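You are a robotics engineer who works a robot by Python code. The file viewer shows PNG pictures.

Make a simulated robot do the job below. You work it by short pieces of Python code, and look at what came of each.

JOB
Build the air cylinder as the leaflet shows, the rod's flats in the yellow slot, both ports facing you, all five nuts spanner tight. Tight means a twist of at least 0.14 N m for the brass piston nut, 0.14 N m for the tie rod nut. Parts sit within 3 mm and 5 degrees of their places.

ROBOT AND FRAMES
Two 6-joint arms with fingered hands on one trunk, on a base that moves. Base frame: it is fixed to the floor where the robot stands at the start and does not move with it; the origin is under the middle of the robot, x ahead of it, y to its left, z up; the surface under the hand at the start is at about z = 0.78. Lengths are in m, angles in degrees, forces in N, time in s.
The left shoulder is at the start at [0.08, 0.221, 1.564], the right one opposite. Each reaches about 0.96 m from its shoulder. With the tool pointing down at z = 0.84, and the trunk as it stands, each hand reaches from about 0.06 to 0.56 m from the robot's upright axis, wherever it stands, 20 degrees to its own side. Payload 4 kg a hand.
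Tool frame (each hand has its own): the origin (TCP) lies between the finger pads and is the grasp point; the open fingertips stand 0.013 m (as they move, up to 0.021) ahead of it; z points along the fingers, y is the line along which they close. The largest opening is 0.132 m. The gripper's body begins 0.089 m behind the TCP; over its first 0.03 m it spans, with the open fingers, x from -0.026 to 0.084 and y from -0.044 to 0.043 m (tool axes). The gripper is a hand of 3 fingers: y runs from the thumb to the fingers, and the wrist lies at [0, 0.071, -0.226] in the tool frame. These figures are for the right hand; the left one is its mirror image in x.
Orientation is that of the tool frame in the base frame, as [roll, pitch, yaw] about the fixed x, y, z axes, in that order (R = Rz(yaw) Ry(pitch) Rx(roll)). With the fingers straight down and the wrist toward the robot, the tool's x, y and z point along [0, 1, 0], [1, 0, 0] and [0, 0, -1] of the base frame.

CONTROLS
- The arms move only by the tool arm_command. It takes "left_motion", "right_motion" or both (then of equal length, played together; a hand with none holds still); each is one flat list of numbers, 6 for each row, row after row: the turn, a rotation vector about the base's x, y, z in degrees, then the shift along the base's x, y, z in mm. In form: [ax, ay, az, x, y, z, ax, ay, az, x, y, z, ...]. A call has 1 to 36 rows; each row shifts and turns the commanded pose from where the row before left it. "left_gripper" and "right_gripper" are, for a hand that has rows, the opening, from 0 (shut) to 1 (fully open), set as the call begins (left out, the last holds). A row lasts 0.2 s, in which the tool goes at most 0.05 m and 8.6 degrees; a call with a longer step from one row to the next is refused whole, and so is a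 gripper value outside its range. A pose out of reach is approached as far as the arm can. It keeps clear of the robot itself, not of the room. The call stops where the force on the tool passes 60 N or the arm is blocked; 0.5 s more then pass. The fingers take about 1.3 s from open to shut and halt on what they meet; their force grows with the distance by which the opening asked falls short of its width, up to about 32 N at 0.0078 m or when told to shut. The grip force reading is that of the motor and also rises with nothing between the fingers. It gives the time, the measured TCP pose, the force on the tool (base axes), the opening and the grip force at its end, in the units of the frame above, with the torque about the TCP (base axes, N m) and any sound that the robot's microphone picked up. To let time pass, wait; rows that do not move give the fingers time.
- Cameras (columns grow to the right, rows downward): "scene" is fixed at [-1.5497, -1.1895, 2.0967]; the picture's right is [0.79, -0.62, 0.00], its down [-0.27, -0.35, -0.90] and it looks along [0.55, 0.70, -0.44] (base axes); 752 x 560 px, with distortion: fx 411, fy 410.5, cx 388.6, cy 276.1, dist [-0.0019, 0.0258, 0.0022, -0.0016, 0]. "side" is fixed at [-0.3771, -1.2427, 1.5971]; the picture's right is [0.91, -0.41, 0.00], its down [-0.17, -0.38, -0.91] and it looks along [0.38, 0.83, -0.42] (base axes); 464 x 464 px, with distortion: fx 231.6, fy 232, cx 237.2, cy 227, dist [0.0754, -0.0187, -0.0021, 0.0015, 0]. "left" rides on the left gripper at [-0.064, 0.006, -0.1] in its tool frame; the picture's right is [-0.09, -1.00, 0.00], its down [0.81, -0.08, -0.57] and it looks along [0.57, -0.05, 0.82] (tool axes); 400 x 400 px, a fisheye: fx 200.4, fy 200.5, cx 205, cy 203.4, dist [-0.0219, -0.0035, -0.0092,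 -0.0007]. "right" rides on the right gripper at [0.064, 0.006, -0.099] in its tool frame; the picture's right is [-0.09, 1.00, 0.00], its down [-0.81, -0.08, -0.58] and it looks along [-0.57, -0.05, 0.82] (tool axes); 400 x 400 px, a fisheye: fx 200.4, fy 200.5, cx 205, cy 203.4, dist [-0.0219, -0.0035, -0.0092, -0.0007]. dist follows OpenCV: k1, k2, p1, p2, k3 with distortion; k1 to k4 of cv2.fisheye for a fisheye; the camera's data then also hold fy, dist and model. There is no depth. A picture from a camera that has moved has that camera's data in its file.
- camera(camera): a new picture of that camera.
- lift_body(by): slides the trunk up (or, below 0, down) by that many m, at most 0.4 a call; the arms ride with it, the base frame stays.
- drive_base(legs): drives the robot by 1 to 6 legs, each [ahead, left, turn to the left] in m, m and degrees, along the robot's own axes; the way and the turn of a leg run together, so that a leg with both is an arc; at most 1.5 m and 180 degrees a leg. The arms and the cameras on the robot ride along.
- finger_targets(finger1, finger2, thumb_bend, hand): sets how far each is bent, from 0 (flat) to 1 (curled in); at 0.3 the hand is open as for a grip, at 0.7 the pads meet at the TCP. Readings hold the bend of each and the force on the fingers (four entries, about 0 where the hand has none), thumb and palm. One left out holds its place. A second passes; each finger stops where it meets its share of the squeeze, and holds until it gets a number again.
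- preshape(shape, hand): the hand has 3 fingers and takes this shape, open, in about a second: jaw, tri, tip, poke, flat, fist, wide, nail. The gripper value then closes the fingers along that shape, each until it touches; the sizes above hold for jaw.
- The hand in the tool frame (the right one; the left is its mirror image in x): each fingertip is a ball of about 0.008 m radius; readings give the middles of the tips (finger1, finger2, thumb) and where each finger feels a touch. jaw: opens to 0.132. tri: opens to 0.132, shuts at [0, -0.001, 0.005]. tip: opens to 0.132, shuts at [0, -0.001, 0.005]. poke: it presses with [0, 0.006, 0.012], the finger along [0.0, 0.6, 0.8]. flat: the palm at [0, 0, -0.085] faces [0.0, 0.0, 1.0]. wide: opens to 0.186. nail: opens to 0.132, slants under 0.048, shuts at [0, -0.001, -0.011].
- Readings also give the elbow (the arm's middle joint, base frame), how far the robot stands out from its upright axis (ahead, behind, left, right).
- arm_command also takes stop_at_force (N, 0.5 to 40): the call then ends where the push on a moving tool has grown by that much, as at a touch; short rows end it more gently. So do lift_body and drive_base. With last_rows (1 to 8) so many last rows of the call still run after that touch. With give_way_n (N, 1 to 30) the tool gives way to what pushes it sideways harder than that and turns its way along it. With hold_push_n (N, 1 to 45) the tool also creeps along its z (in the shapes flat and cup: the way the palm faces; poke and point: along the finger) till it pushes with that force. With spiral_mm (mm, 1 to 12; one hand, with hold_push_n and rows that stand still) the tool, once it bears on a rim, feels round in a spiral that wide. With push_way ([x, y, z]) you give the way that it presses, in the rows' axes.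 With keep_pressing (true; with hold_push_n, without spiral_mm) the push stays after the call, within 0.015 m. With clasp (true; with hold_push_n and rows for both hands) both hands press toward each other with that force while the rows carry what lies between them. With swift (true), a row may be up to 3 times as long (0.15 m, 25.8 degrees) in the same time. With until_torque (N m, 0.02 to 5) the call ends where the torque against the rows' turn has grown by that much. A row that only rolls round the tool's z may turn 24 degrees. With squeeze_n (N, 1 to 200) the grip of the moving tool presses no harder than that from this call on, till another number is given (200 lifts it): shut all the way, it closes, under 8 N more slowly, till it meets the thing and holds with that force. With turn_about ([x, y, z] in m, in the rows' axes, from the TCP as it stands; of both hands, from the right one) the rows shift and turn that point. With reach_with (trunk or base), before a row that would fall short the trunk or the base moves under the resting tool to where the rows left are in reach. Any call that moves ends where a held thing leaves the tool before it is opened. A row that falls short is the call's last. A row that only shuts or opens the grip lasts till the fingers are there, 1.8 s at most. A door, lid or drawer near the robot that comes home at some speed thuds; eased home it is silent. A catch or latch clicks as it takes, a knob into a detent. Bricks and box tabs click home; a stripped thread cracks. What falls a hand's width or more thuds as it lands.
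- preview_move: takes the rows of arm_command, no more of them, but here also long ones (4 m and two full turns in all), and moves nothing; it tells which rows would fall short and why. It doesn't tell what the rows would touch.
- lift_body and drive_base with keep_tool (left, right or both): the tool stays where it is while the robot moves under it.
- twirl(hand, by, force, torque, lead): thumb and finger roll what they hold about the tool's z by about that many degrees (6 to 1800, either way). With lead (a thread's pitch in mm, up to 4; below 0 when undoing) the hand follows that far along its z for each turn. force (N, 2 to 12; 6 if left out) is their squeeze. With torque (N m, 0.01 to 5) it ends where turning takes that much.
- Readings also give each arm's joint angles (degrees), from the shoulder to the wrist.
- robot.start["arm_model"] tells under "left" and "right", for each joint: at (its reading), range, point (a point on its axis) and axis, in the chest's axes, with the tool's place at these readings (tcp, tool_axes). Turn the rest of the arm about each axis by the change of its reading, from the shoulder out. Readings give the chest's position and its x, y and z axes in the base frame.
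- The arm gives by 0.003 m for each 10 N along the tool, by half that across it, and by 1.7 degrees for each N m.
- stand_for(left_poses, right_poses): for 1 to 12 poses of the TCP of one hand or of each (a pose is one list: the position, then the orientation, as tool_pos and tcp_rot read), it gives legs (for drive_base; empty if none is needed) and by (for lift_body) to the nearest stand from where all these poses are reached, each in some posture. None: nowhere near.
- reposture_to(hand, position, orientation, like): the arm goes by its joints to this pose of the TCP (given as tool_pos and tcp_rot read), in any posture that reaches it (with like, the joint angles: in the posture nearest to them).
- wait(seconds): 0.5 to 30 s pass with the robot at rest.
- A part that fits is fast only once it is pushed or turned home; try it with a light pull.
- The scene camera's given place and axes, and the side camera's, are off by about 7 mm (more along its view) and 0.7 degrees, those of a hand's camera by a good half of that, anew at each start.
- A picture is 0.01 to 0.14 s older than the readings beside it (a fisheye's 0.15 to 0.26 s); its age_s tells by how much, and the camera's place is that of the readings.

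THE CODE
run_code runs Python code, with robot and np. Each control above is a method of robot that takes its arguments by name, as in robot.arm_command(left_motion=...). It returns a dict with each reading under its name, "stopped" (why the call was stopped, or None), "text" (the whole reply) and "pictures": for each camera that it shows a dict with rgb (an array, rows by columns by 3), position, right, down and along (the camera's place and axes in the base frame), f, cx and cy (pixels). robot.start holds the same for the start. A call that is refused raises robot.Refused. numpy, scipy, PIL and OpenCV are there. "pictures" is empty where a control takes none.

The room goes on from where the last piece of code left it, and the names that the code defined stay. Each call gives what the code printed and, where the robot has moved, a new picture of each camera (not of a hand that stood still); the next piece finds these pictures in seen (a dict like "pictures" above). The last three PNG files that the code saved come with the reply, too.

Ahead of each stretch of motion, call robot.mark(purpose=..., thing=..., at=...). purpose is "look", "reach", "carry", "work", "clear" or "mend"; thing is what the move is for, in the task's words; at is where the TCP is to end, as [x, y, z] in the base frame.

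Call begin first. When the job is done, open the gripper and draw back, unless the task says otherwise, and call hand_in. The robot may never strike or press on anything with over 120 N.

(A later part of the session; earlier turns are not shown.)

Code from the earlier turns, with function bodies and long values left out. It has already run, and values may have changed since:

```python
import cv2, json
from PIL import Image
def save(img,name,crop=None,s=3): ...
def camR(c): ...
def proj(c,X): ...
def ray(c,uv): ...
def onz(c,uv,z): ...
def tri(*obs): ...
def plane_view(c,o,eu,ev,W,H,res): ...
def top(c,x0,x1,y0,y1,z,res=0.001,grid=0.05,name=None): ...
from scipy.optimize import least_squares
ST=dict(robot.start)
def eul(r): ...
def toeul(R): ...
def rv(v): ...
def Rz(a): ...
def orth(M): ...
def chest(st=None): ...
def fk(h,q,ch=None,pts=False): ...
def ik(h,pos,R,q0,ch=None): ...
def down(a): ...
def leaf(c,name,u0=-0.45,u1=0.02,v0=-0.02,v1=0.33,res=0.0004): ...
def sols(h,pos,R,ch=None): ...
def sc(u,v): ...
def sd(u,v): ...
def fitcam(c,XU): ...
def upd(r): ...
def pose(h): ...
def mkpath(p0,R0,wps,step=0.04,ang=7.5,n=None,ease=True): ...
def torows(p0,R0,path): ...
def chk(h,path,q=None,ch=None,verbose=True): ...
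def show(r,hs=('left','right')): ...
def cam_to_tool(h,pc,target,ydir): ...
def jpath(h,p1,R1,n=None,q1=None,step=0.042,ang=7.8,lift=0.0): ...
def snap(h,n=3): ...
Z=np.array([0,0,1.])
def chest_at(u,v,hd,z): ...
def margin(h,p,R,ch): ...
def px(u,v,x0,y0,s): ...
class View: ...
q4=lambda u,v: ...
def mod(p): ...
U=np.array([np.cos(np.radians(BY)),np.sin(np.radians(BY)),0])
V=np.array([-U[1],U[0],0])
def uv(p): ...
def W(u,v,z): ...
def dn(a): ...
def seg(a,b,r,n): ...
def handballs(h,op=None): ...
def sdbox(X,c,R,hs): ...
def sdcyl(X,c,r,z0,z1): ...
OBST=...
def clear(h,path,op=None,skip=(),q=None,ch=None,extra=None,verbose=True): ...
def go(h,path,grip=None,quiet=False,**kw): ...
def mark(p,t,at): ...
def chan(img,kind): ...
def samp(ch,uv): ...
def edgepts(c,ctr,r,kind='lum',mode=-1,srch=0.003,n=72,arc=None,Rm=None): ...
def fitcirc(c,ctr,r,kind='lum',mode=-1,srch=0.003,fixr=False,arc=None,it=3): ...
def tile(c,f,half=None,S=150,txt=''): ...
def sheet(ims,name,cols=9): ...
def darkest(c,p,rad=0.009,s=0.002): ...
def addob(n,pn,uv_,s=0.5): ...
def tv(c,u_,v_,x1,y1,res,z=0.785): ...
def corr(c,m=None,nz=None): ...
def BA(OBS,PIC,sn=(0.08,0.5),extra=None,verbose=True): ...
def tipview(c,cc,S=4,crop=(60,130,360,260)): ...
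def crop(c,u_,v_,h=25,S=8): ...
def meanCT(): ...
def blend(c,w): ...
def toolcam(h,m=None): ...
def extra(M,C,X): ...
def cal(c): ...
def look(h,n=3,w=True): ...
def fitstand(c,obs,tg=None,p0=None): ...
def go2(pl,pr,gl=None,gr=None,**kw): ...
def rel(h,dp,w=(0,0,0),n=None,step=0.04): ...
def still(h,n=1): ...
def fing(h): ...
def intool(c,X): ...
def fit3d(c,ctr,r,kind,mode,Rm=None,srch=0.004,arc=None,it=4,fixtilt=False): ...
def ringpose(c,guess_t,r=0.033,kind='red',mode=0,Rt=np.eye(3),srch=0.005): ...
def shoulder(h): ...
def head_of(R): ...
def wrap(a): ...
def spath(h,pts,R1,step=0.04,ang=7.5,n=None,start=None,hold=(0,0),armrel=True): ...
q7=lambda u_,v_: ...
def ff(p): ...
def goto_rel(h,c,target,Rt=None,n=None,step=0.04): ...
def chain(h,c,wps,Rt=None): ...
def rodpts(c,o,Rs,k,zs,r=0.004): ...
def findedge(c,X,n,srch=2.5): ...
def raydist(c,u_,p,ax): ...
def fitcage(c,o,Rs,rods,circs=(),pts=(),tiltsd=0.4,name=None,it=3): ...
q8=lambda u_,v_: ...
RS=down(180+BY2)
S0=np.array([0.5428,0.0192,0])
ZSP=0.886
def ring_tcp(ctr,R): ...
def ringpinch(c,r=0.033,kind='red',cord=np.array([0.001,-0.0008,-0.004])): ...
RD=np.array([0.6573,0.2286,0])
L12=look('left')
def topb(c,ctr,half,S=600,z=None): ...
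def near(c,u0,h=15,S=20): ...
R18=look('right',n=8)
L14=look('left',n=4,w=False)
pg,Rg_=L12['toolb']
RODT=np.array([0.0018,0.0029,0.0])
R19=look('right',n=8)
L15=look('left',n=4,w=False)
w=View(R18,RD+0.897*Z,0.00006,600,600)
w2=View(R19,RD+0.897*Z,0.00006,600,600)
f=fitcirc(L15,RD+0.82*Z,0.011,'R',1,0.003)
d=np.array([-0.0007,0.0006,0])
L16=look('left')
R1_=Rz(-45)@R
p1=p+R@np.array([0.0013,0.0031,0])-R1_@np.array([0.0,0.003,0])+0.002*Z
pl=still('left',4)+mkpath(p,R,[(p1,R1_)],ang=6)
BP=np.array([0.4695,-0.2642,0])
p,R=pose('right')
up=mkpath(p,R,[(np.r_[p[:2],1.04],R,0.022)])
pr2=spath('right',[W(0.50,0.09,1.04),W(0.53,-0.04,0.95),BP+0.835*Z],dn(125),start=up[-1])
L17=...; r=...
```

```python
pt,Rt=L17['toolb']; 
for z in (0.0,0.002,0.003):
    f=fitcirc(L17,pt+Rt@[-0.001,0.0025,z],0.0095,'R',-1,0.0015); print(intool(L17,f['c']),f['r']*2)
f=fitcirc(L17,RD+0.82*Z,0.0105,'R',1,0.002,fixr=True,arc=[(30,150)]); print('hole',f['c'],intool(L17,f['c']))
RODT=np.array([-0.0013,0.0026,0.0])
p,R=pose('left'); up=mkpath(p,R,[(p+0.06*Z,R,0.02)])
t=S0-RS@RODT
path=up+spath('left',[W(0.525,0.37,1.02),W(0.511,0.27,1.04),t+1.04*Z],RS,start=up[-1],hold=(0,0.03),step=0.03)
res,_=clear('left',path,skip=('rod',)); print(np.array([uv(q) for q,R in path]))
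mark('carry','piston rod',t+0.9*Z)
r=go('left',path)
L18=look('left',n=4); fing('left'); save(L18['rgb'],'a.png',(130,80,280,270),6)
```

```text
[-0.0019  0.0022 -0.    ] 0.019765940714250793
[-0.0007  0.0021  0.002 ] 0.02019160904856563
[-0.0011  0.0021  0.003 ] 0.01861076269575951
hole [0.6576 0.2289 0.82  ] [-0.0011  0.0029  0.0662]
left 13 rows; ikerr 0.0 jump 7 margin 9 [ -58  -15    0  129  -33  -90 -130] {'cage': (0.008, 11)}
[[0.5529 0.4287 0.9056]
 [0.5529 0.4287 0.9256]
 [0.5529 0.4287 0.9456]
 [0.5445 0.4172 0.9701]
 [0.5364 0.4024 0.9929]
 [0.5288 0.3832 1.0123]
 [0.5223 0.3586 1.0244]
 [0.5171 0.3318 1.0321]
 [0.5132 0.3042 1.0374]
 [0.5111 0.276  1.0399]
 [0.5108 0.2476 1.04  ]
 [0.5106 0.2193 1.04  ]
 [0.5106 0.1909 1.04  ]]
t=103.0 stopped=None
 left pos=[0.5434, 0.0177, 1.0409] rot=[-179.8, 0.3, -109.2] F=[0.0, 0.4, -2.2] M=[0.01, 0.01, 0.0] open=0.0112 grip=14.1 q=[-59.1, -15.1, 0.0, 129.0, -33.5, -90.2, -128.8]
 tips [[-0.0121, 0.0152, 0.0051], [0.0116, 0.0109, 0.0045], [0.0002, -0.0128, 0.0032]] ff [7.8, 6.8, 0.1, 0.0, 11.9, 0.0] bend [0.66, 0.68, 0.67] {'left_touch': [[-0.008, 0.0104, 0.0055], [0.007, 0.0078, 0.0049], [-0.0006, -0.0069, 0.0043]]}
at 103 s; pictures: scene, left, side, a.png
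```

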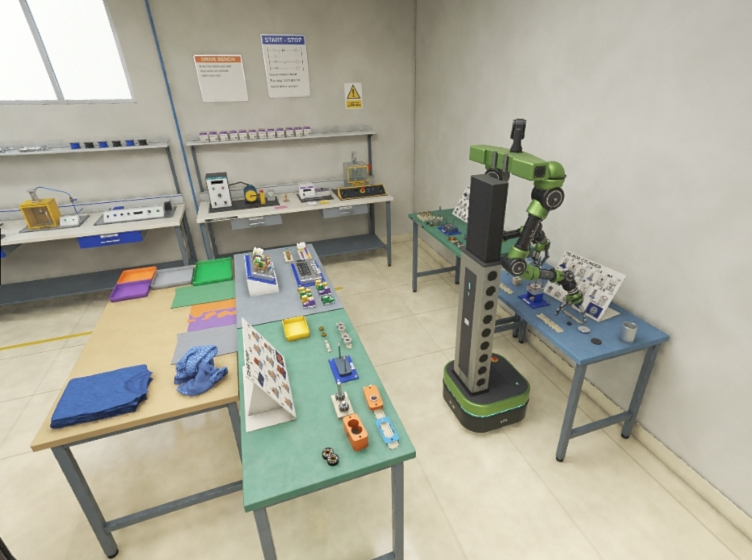

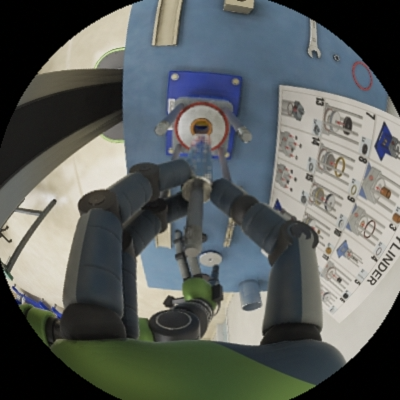

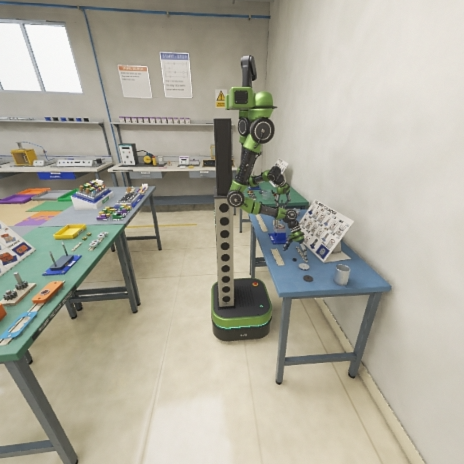

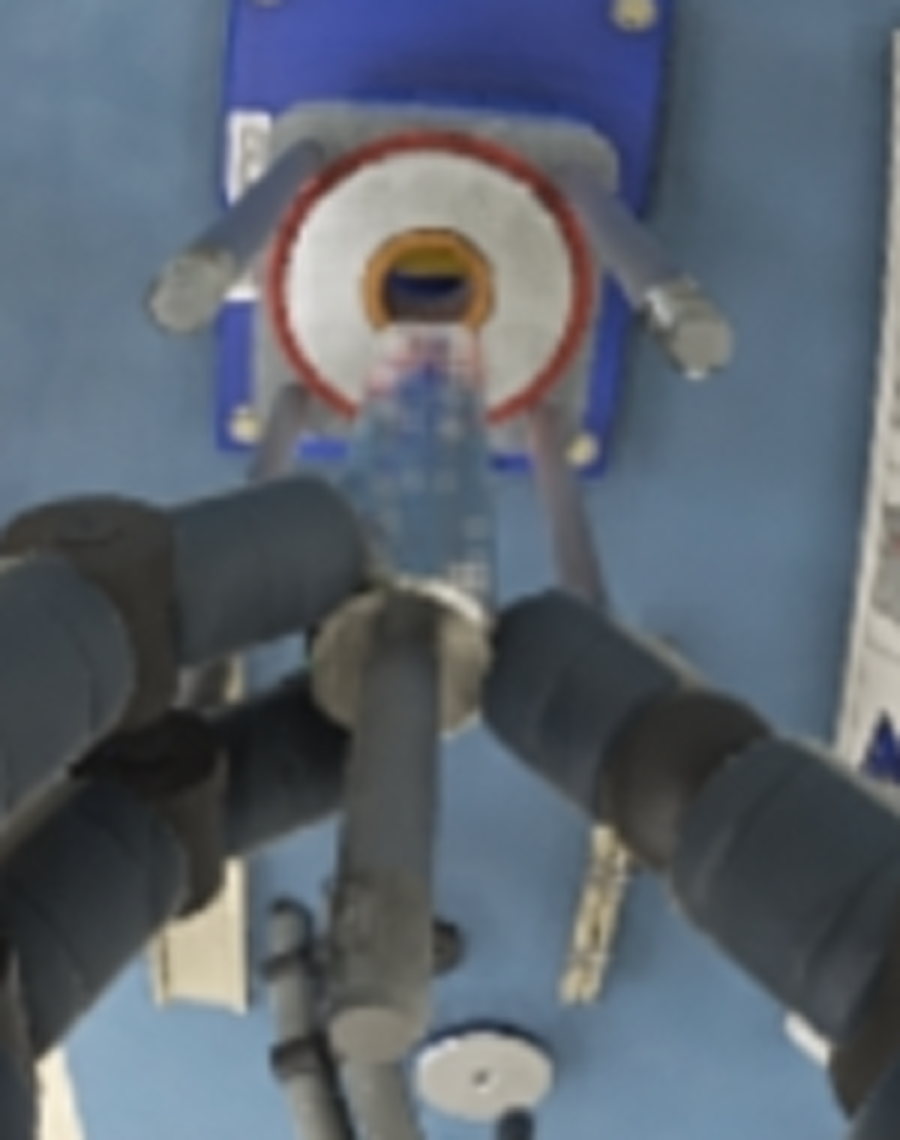

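```python
f=fitcirc(L18,S0+ZSP*Z,0.031,'lum',-1,0.002); g=fitcirc(L18,f['c'],0.014,'warm',-1,0.002); print(uv(f['c']),f['r']*2,uv(g['c']),g['r']*2)
pt,Rt=L18['toolb']; print('tool',uv(pt),'rod',uv(pt+Rt@[-0.0013,0.0024,0.001]),uv(pt+Rt@[-0.0013,0.0024,0.103]))
ims=[]
for z in (0.937,0.80):
    im,res=topb(L18,np.r_[f['c'][:2],z],0.022)
    for t_ in np.linspace(0,6.28,36): cv2.circle(im,(int(300+0.01/res*np.cos(t_)),int(300+0.01/res*np.sin(t_))),2,(0,255,0),-1)
    ims.append(im)
sheet(ims,'a.png',2)
# flat edge: walk along U
ch_=chan(L18['rgb'],'lum'); E=[]
for du in np.linspace(-0.005,0.005,11):
    vs=np.linspace(0.002,0.014,61); I=samp(ch_,proj(L18,np.r_[f['c'][:2],0.937]+du*U+vs[:,None]*V)); g_=-np.gradient(I); E.append((du*1000,vs[np.argmax(g_)]*1000))
print(np.round(E,1).tolist(),np.degrees(np.polyfit(*np.array(E).T,1)[0]))
def stemtop(c,guess):
    q=fitcirc(c,guess,0.0032,'lum',2,0.0012); return q
q=fitcirc(L18,pt+Rt@[-0.0013,0.0024,0.001],0.0095,'R',-1,0.0015); print(intool(L18,q['c']),q['r']*2)
print(intool(L18,onz(L18,px(381,1033,130,80,6),pt[2]+0.048)),intool(L17,onz(L17,px(380,907,130,100,6),L17['toolb'][0][2]+0.048)))
```

```text
[0.507  0.1926 0.886 ] 0.06189548696507281 [0.5068 0.1923 0.886 ] 0.027734248825507637
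tool [0.5086 0.1902 1.0411] rod [0.5062 0.1915 1.0401] [0.5066 0.1917 0.9381]
[[-5.0, 6.0], [-4.0, 6.0], [-3.0, 6.2], [-2.0, 6.2], [-1.0, 6.2], [0.0, 6.2], [1.0, 6.2], [2.0, 6.4], [3.0, 6.4], [4.0, 6.6], [5.0, 6.6]] 3.333572626215693
[-0.0007  0.0022  0.001 ] 0.01835940805986385
[-0.0027  0.002  -0.048 ] [-0.0033  0.0021 -0.048 ]
at 103 s; pictures: a.png
```

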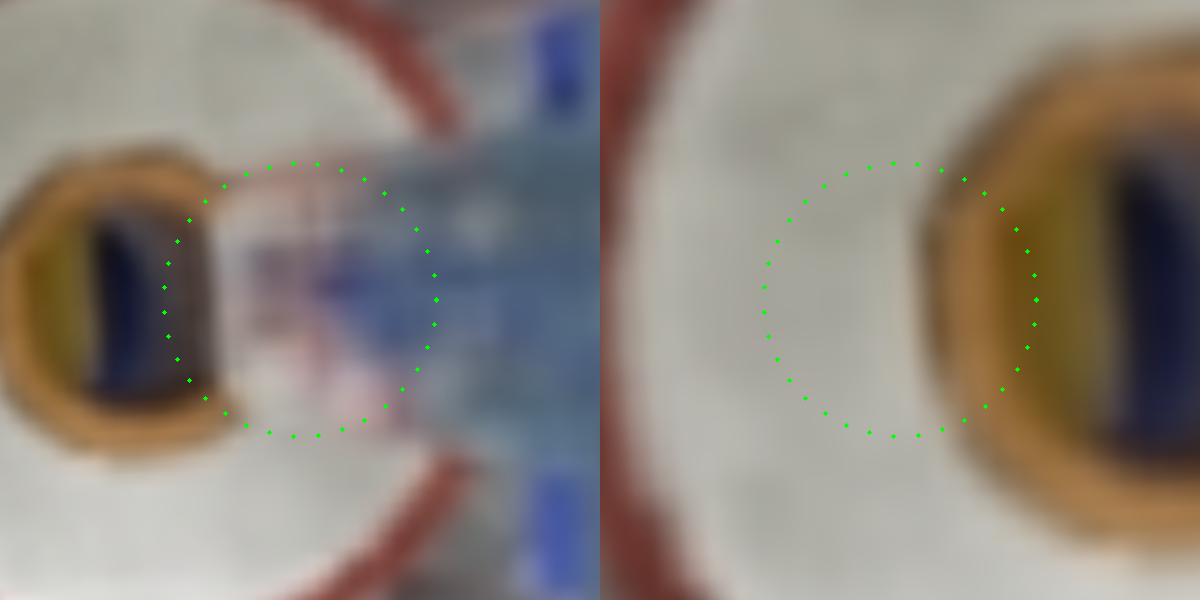

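```python
p,R=pose('left'); R1_=Rz(-1.5)@R; d=W(0.0003,0.0007,0)+R@RODT-R1_@RODT
path=mkpath(p,R,[(p+d-0.044*Z,R1_,0.015),(p+d-0.058*Z,None,0.002),(p+d-0.128*Z,None,0.01),(p+d-0.1385*Z,None,0.002)])
r=go('left',path,stop_at_force=2.5); fing('left')
L19=look('left'); print(ST.get('left_mean force'),L19['toolb'][0]); save(L19['rgb'],'a.png',(130,80,280,270),6)
```

```text
t=111.0 stopped=None
 left pos=[0.5442, 0.0173, 0.9027] rot=[-179.9, 0.1, -110.7] F=[0.0, 0.1, -2.7] M=[-0.06, -0.03, -0.02] open=0.01 grip=14.0 q=[-58.5, -17.7, 0.0, 107.7, -35.1, -69.3, -116.9]
 tips [[-0.0121, 0.0152, 0.0051], [0.0116, 0.0109, 0.0045], [0.0002, -0.0128, 0.0032]] ff [8.6, 6.5, 0.0, 0.0, 12.0, 0.3] bend [0.66, 0.68, 0.67] {'left_touch': [[-0.0075, 0.0105, 0.0048], [0.007, 0.0083, 0.0047], [-0.0006, -0.0069, 0.0036]]}
[0.49, -0.18, -2.54] [0.5435 0.0166 0.9026]
at 112 s; pictures: scene, left, side, a.png
```

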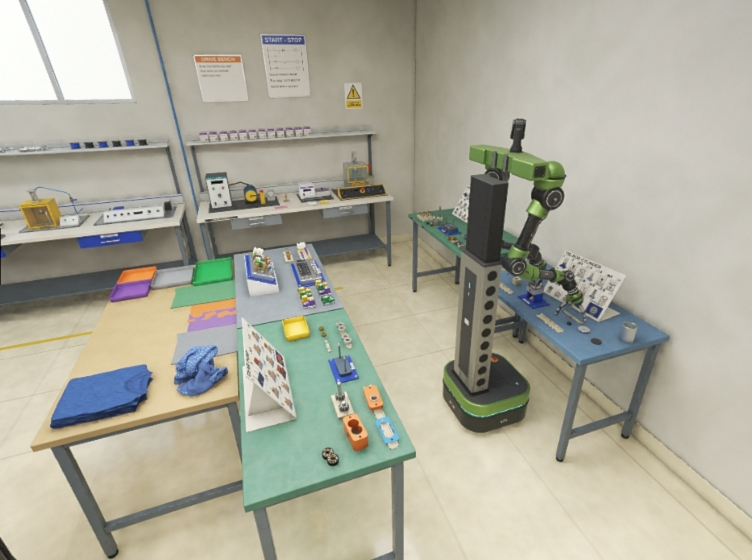

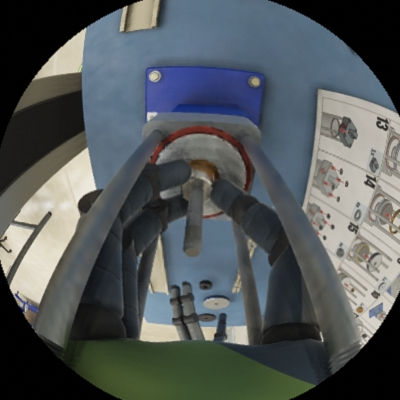

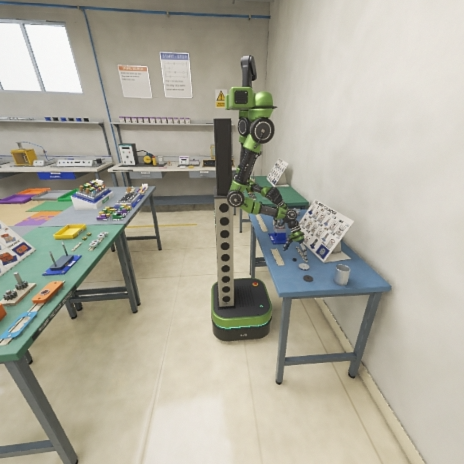

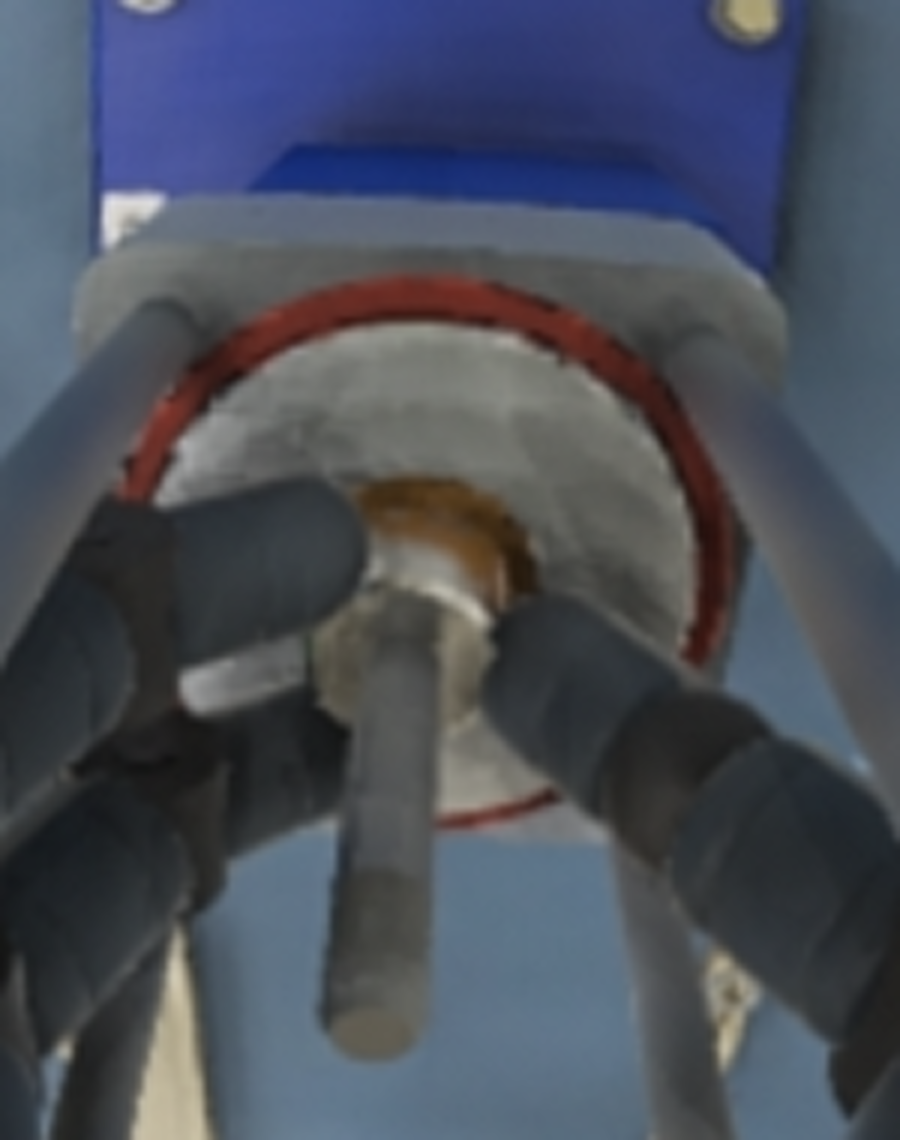

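```python
mark('clear','piston rod',pose('left')[0])
r=go('left',still('left',1),grip=0.22); fing('left'); print([l for l in r['text'].split('\n') if not l.startswith(('left_','right_'))])
L20=look('left'); save(L20['rgb'],'a.png',(130,80,280,270),6)
f=fitcirc(L20,S0+ZSP*Z,0.031,'red',1,0.002); print(uv(f['c']),f['r']*2)
v=View(L20,f['c']+0.02*Z,0.0001,900,1000)
for z,col in((0.886,(255,255,255)),(0.890,(0,255,0)),(0.900,(255,0,255))): v.circ(np.r_[f['c'][:2],z],0.010,col,n=36); v.circ(np.r_[f['c'][:2],z+0.049],0.0035,col,n=16)
v.save('b.png')
```

```text
t=112.8 stopped=None
 left pos=[0.5446, 0.0172, 0.9027] rot=[-179.9, 0.2, -110.7] F=[0.0, 1.0, 0.3] M=[-0.03, 0.0, 0.04] open=0.0278 grip=0.0 q=[-58.5, -17.6, 0.0, 107.8, -35.0, -69.4, -117.0]
 tips [[-0.0118, 0.0229, 0.0061], [0.012, 0.0226, 0.0061], [0.0001, -0.0236, 0.0044]] ff [0.0, 0.1, 0.0, 0.1, 0.1, 0.4] bend [0.61, 0.61, 0.61] {'left_touch': [[-0.0083, 0.0098, 0.0037], [0.0065, 0.0078, 0.0054], [-0.0011, -0.007, 0.0036]]}
['clock: 112.8', "left joints allow a turn about the tool's z of: [40.0, -70.0]", 'trunk travel left (down, up): [-0.787, 0.053]', 'robot x, y, heading: [0.2743, 0.1181, -18.8]', 'stands out: [0.366, 0.29, 0.358, 0.376]', 'chest position: [0.2722, 0.1178, 1.5349]', 'chest axes: [[0.9471, -0.321, -0.0006], [0.321, 0.9471, 0.0002], [0.0005, -0.0003, 1.0]]']
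[0.5084 0.192  0.886 ] 0.06255713405684403
at 113 s; pictures: scene, left, side, a.png, b.png
```

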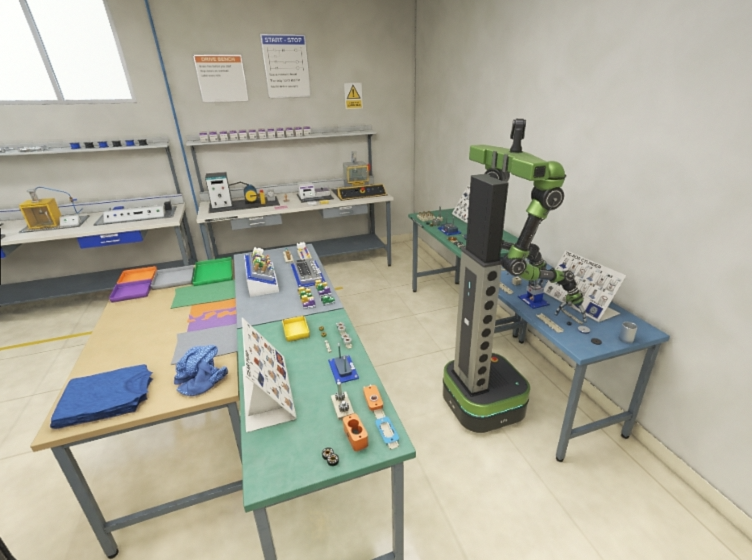

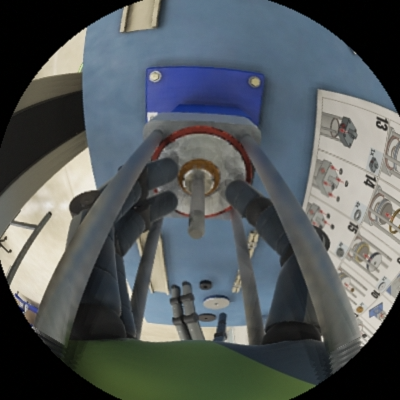

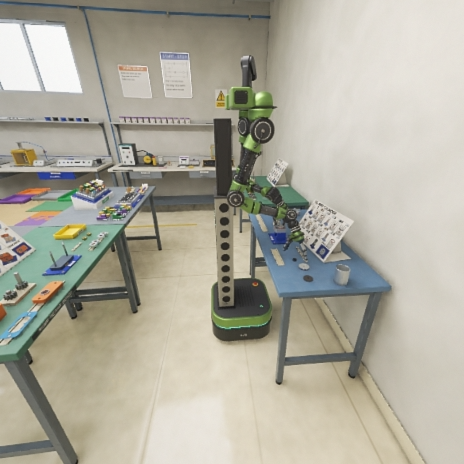

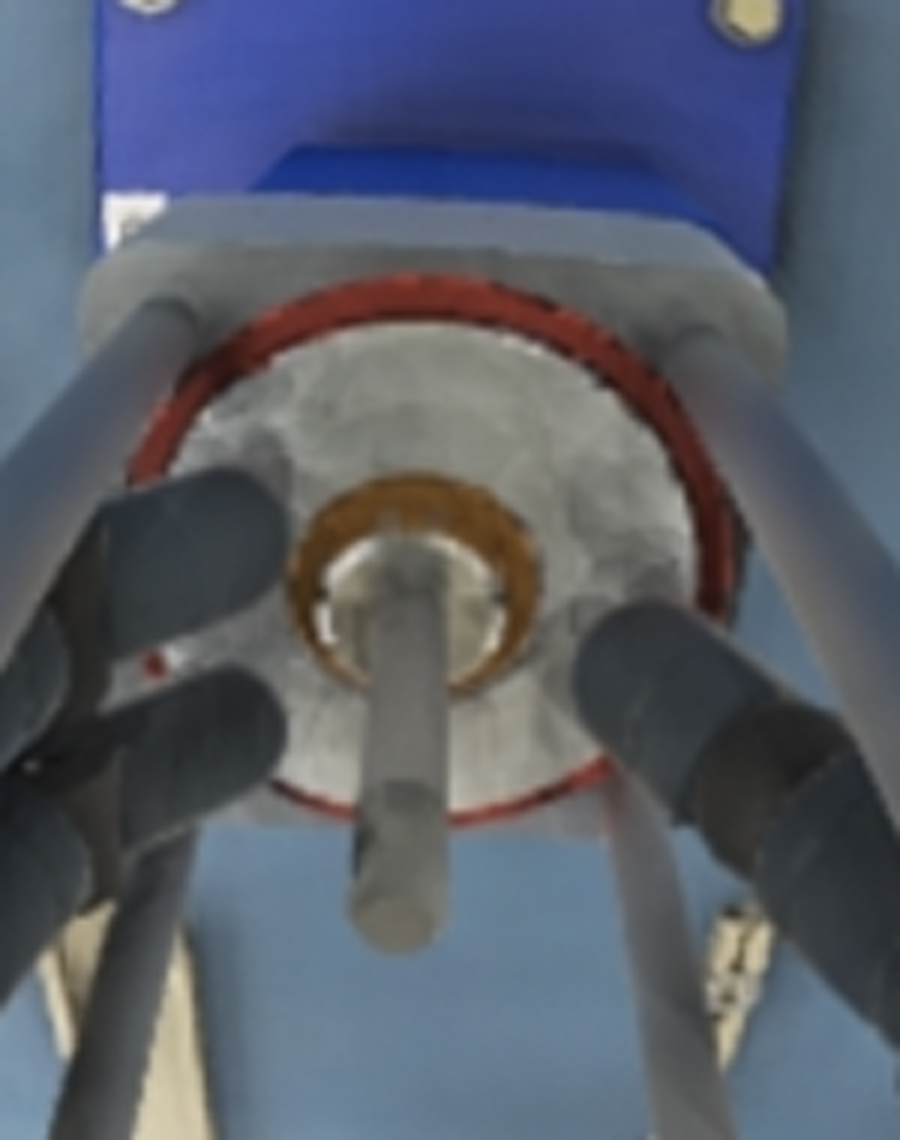

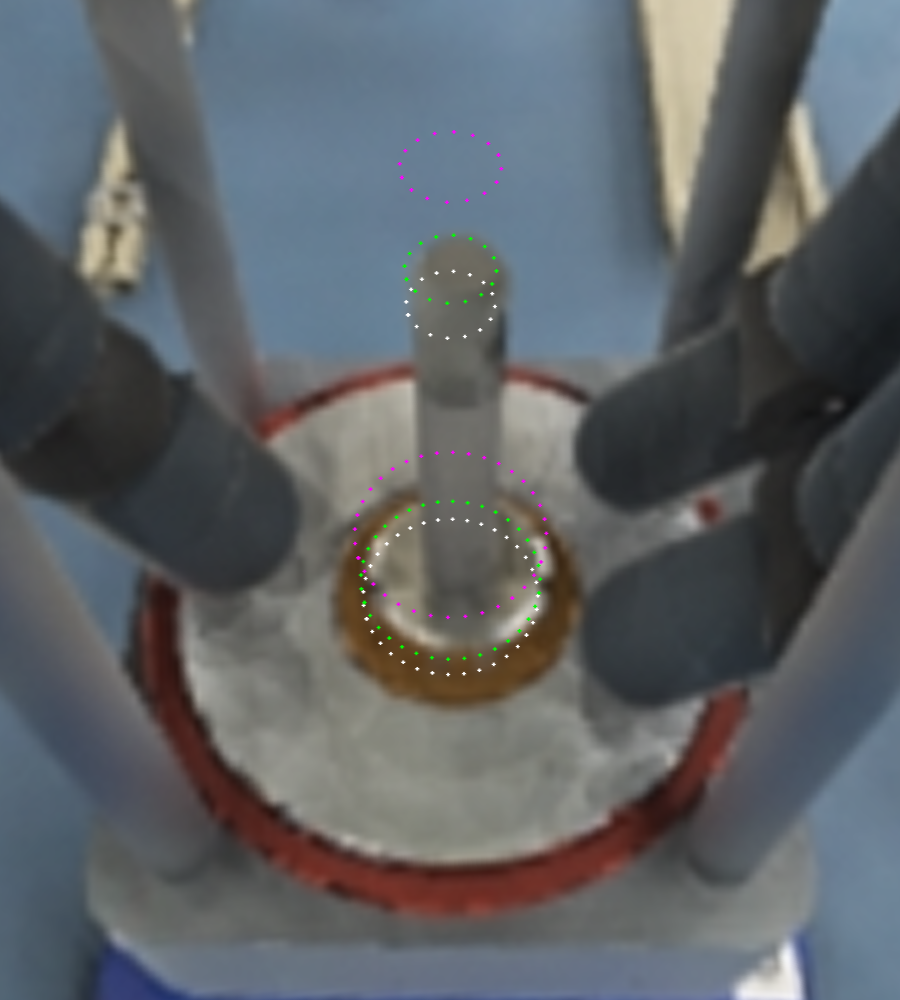

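```python
R20=look('right',w=False,n=4)
ims=[]
for n,p_,r_ in [('bump',[0.4695,-0.2642,0.79],0.0125),('halfR',[0.4729,-0.3496,0.789],0.0305),('mag',[0.426,-0.445,0.785],0.0255)]:
    v=View(R20,p_,r_*2.8/600,600,600); ims.append(v.im)
v=View(R20,W(0.593,-0.05,0.788),0.00028,600,600); ims.append(v.im)
sheet(ims,'a.png',2)
```

```text
at 113 s; pictures: a.png
```

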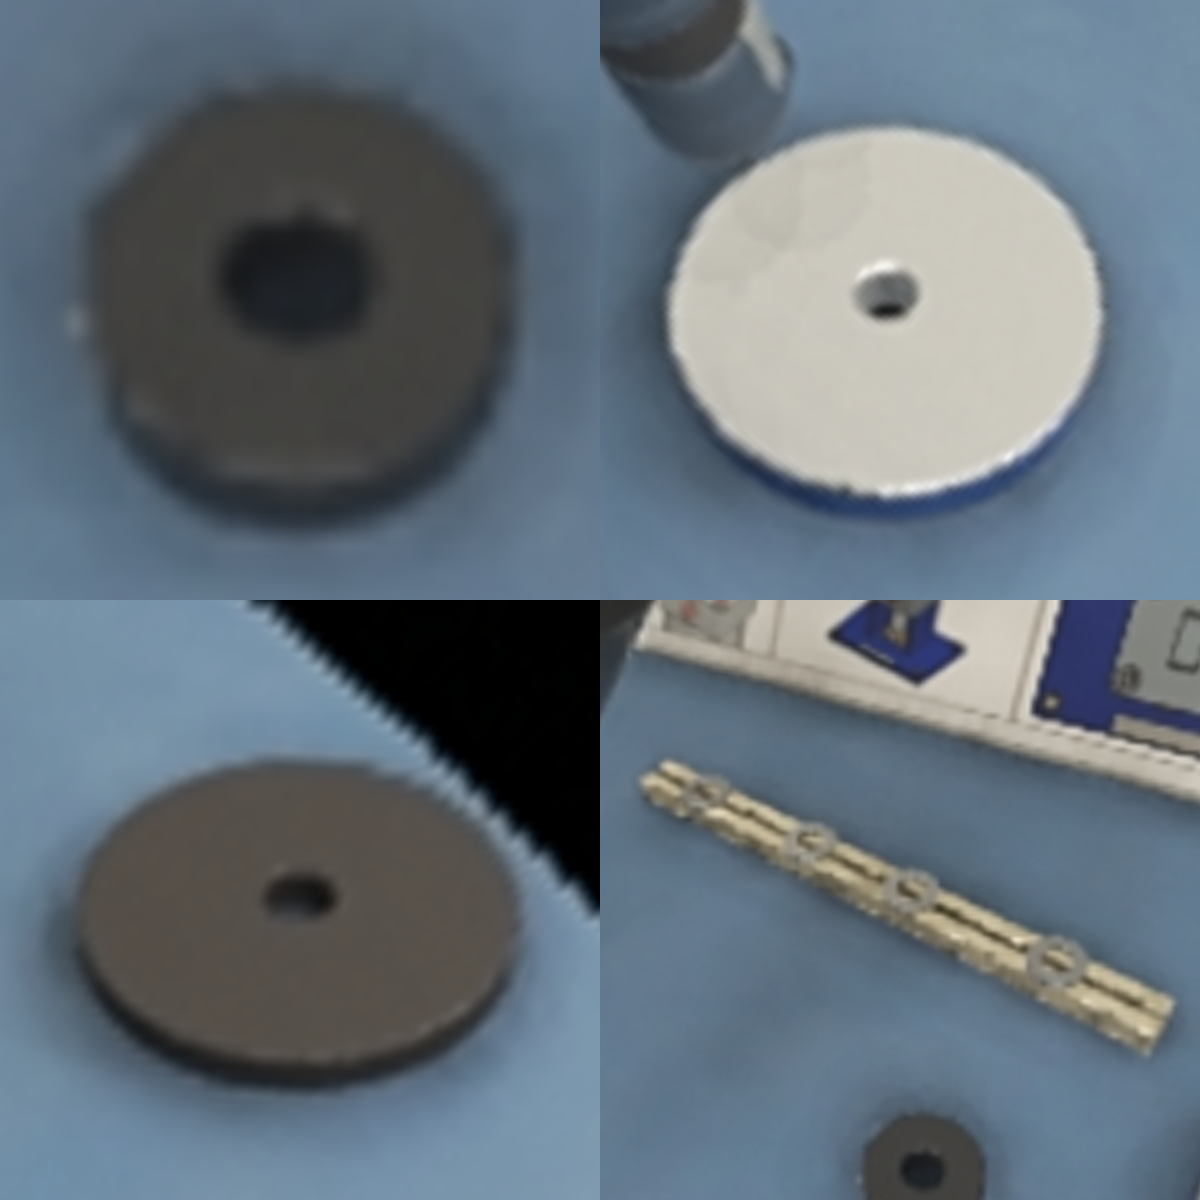

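```python
def fitdisc(c,g,r,h,kind='blue',mode=1,z0=0.780,srch=0.003,fix=(),far=(100,260),near_=(-80,80)):
    g=np.array(g[:2],float); hd=np.degrees(np.arctan2(c['position'][1]-g[1],c['position'][0]-g[0])); r0,h0=r,h
    for k in range(4):
        Ds=[]
        for z,(a,b) in ((z0+h,far),(z0,near_)):
            X,w=edgepts(c,np.r_[g,z],r,kind,mode,srch*(1 if k<2 else .5),n=120,arc=[(hd+a,hd+b)]); X=X[w>0.35*np.percentile(w,70)]; Ds.append(X-c['position'])
        def f(p):
            o=[]
            for D,z in zip(Ds,(z0+p[3]/1000,z0)):
                Y=c['position']+D*((z-c['position'][2])/D[:,2])[:,None]; o.append(np.hypot(Y[:,0]*1000-p[0],Y[:,1]*1000-p[1])-p[2])
            o.append([(p[2]-r0*1000)*(5 if 'r' in fix else .001),(p[3]-h0*1000)*(5 if 'h' in fix else .001)]); return np.concatenate(o)
        s=least_squares(f,np.r_[g,r,h]*1000,loss='cauchy',f_scale=0.25); g=s.x[:2]/1000; r,h=s.x[2:]/1000
    return g,r,h,float(np.median(np.abs(s.fun)))
for n,p_,r_,h_,k,m in [('bump',[0.4695,-0.2642],0.0122,0.010,'blue',1),('mag',[0.426,-0.445],0.026,0.006,'blue',1)]:
    g,r_,h_,e=fitdisc(R20,p_,r_,h_,k,m); print(n,g,r_*2,h_,e)
    f=fitcirc(R20,np.r_[g,0.78+h_],0.0042,'R',1,0.002); print('  hole',f['c'],f['r']*2)
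for z in (0.788,0.789,0.79):
    f=fitcirc(R20,[0.4729,-0.3496,z],0.0305,'R',-1,0.003); print(f['c'],f['r']*2)
hd=np.degrees(np.arctan2(R20['position'][1]+0.35,R20['position'][0]-0.473))
f=fitcirc(R20,[0.4729,-0.3496,0.78],0.031,'R',1,0.002,fixr=True,arc=[(hd-55,hd+55)]); print('bottom',f['c'])
print(R20['toolb'][0])
```

```text
bump [ 0.4718 -0.2637] 0.02567490552020267 0.008083819046873175 0.19859590763602863
  hole [ 0.4716 -0.2635  0.7881] 0.008748935582808232
mag [ 0.4264 -0.4449] 0.05175817716246927 0.005606089881173156 0.24980341147854368
  hole [ 0.4261 -0.4449  0.7856] 0.00836907530719755
[ 0.4755 -0.3494  0.788 ] 0.062223180421471666
[ 0.4751 -0.349   0.789 ] 0.061816760924244415
[ 0.4746 -0.3485  0.79  ] 0.0614104181482767
bottom [ 0.4751 -0.3492  0.78  ]
[ 0.4684 -0.2644  0.8345]
at 113 s; pictures: none, as the robot has not moved
```

```python
OBST['rod']=lambda X:sdcyl(X,[0.657,0.2286],0.03,0.78,0.82)
BP=np.array([0.4717,-0.2636,0]); YL=np.array([0.7894,0.441,0])
p,R=pose('left'); up=mkpath(p,R,[(np.r_[p[:2],1.04],R,0.022)])
pl=up+spath('left',[W(0.52,0.30,1.04),W(0.57,0.52,0.94),YL+0.83*Z],dn(-115),start=up[-1])
clear('left',pl[len(up):],op=0.03,q=chk('left',up)[0])
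t=BP+0.7955*Z-dn(125)@[0,0.0016,0]
pr=chain('right',R20,[(t+0.013*Z,0.0045),(t,0.005)],dn(125))
mark('reach','bumper',t)
r=go2(pl,pr,gr=0.32,gl=None)
r=go('right',still('right',3),hold_push_n=1.5); fing('right')
r=go('right',still('right',7),grip=0,squeeze_n=6); fing('right')
R21=look('right'); L21=look('left',w=False); fing('right'); show({},('right',)); save(R21['rgb'],'a.png',(130,120,280,250),6)
```

```text
left rows 7 worst 0.0 maxjump 3 end [ -58  -15    0  129  -32  -89 -131]
left 15 rows; ikerr 0.0 jump 8 margin 10 [  34   -4    0   83  -27  -47 -136] {'table': (0.032, 14), 'cage': (0.008, 0)}
t=118.3 stopped=None
 left pos=[0.7894, 0.4404, 0.8292] rot=[179.9, 0.0, -44.1] F=[0.4, -1.0, 0.0] M=[-0.01, -0.01, 0.02] open=0.028 grip=0.1 q=[34.3, -5.2, 0.0, 84.3, -26.5, -46.3, -136.8]
 right pos=[0.4728, -0.2649, 0.7952] rot=[-179.9, 0.1, -163.6] F=[0.0, -0.6, -0.1] M=[-0.02, -0.01, 0.01] open=0.0409 grip=0.0 q=[5.8, -23.7, 0.0, 93.5, -40.3, -48.7, -109.3]
t=119.0 stopped=None
 right pos=[0.4721, -0.2657, 0.7942] rot=[-179.9, 0.1, -163.6] F=[-0.2, -0.5, -0.4] M=[0.03, -0.03, -0.01] open=0.0409 grip=0.0 q=[5.9, -23.6, 0.0, 93.2, -40.4, -48.5, -109.2]
 tips [[0.012, 0.0286, 0.007], [-0.0118, 0.0303, 0.0064], [-0.0003, -0.0302, 0.0034]] ff [0.0, 0.2, 0.0, 0.0, 0.0, 0.0] bend [0.57, 0.57, 0.58] {'right_touch': [None, [-0.012, 0.0291, 0.0148], None]}
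t=121.3 stopped=None
 right pos=[0.4724, -0.2658, 0.794] rot=[-179.9, 0.1, -163.6] F=[0.0, 0.1, 0.0] M=[0.0, -0.02, 0.0] open=0.0188 grip=5.1 q=[5.9, -23.6, 0.0, 93.2, -40.3, -48.5, -109.2]
 tips [[0.0115, 0.0173, 0.0062], [-0.0117, 0.016, 0.0052], [0.0002, -0.018, 0.0036]] ff [3.8, 2.2, 0.1, 0.1, 5.3, 0.1] bend [0.64, 0.65, 0.64] {'right_touch': [[0.0082, 0.0133, 0.0069], [-0.0069, 0.0119, 0.0051], [-0.0002, -0.0112, 0.0038]]}
 tips [[0.0117, 0.0172, 0.0048], [-0.0117, 0.016, 0.0052], [0.0002, -0.018, 0.0036]] ff [4.0, 2.5, 0.1, 0.0, 6.0, 0.0] bend [0.64, 0.65, 0.64] {'right_touch': [[0.0084, 0.0127, 0.0064], [-0.007, 0.0123, 0.005], [-0.0008, -0.0107, 0.0042]]}
t=-1.0 stopped=None
 right pos=[0.4722, -0.2658, 0.7937] rot=[-179.9, 0.1, -163.6] F=[0.0, -0.8, 0.5] M=[0.01, 0.03, -0.04] open=0.0188 grip=6.5 q=[5.9, -23.6, 0.0, 93.1, -40.4, -48.4, -109.2]
at 122 s; pictures: scene, right, left, side, a.png
```

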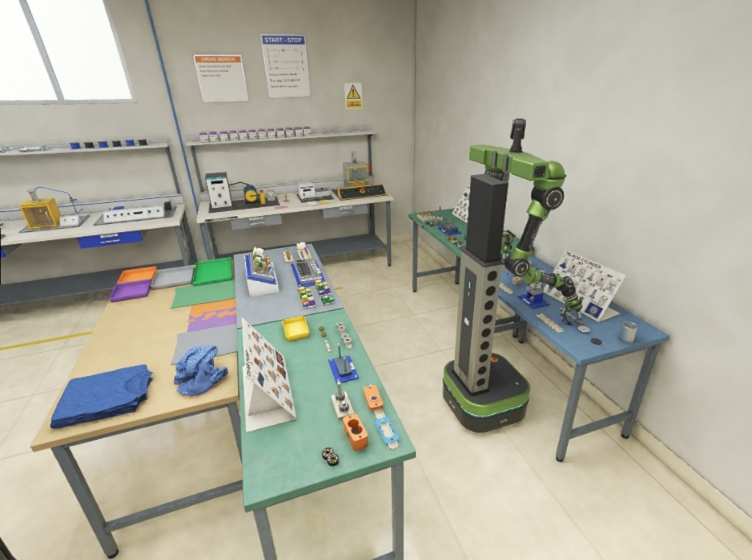

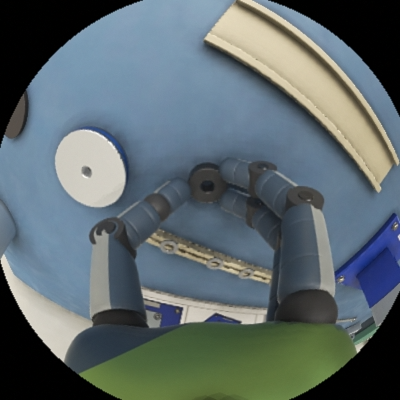

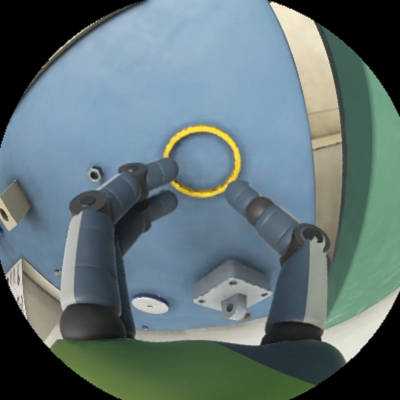

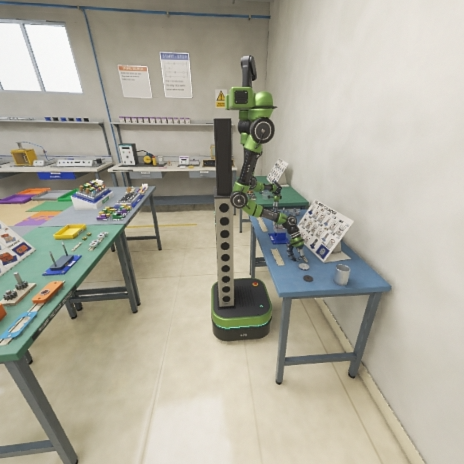

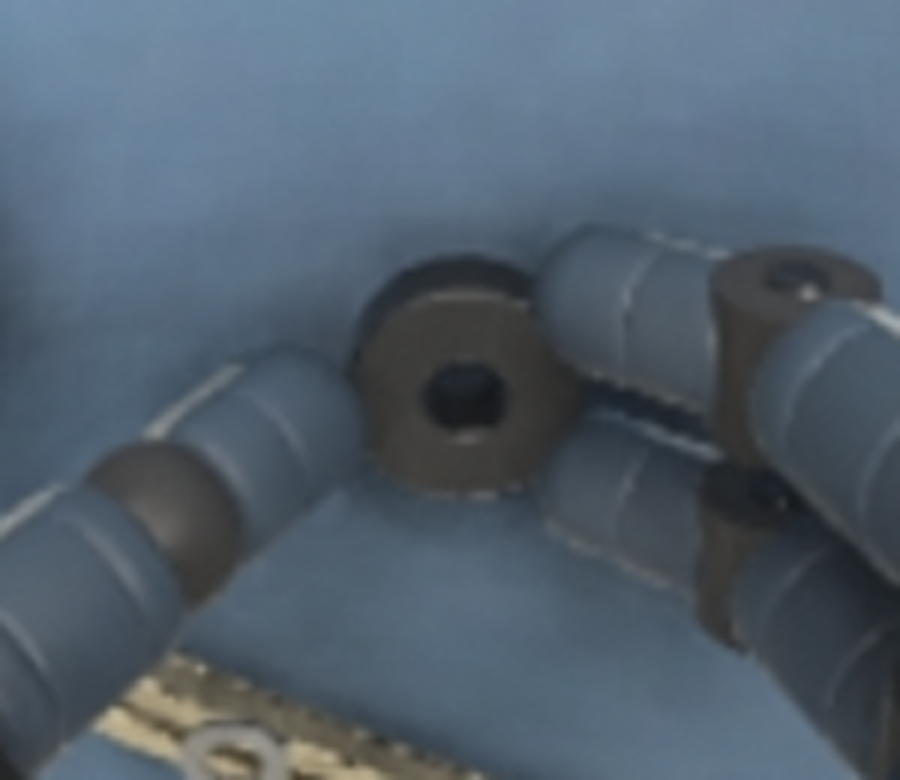

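```python
pt,Rt=R21['toolb']; f=fitcirc(R21,np.r_[BP[:2],0.789],0.0043,'R',1,0.002); BT=intool(R21,f['c']); print(BT,f['r']*2,pt)
g=fitdisc(R21,f['c'],0.0125,0.009,'blue',1,far=(150,210),near_=(-50,70),fix=('r',)); print(g,intool(R21,np.r_[g[0],0.78]))
SR=W(0.5078,0.1945,0)
def to_stand(h,target,Rt=None,via=None,z=1.04,lift=0.03,R1=None):
    p,R=pose(h); upp=mkpath(p,R,[(p+lift*Z,R,0.012)]); t=np.r_[target[:2],z]; sg=1 if h=='left' else -1
    u1=uv(p); u2=uv(t)
    pts=via or [W((u1[0]+u2[0])/2,u2[1]+sg*0.55*abs(u1[1]-u2[1]),0.97),W(u2[0]+0.003,u2[1]+sg*0.085,z+0.003)]
    return upp+spath(h,pts+[t],RS if R1 is None else R1,start=upp[-1],hold=(0,0.0))
t=SR-RS@np.r_[BT[:2],0]
path=to_stand('right',t); res,_=clear('right',path,skip=('table',))
mark('carry','bumper',t+0.905*Z)
r=go('right',path); R22=look('right'); fing('right'); save(R22['rgb'],'a.png',(130,80,280,250),6)
```

```text
[0.0008 0.0011 0.0054] 0.008830625395301937 [ 0.4727 -0.2647  0.7944]
(array([ 0.4715, -0.2638]), np.float64(0.012493805903995344), np.float64(0.010447228276912466), 0.14590497561395566) [0.0009 0.0012 0.0144]
right 14 rows; ikerr 0.0 jump 6 margin 11 [ -57  -16    0  130  -33  -89 -129] {'cage': (0.008, 13)}
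t=125.2 stopped=None
 right pos=[0.5452, 0.0234, 1.0416] rot=[179.8, -0.1, -109.4] F=[-0.5, 0.6, -0.6] M=[0.04, 0.0, 0.01] open=0.0182 grip=6.0 q=[-57.9, -16.3, 0.0, 130.1, -33.2, -90.2, -128.7]
 tips [[0.0117, 0.0172, 0.0048], [-0.0117, 0.016, 0.0052], [0.0002, -0.018, 0.0036]] ff [3.3, 2.9, 0.1, 0.0, 5.7, 0.1] bend [0.64, 0.65, 0.64] {'right_touch': [[0.008, 0.0132, 0.0049], [-0.0068, 0.0123, 0.0054], [-0.0012, -0.0106, 0.0042]]}
at 126 s; pictures: scene, right, side, a.png
```

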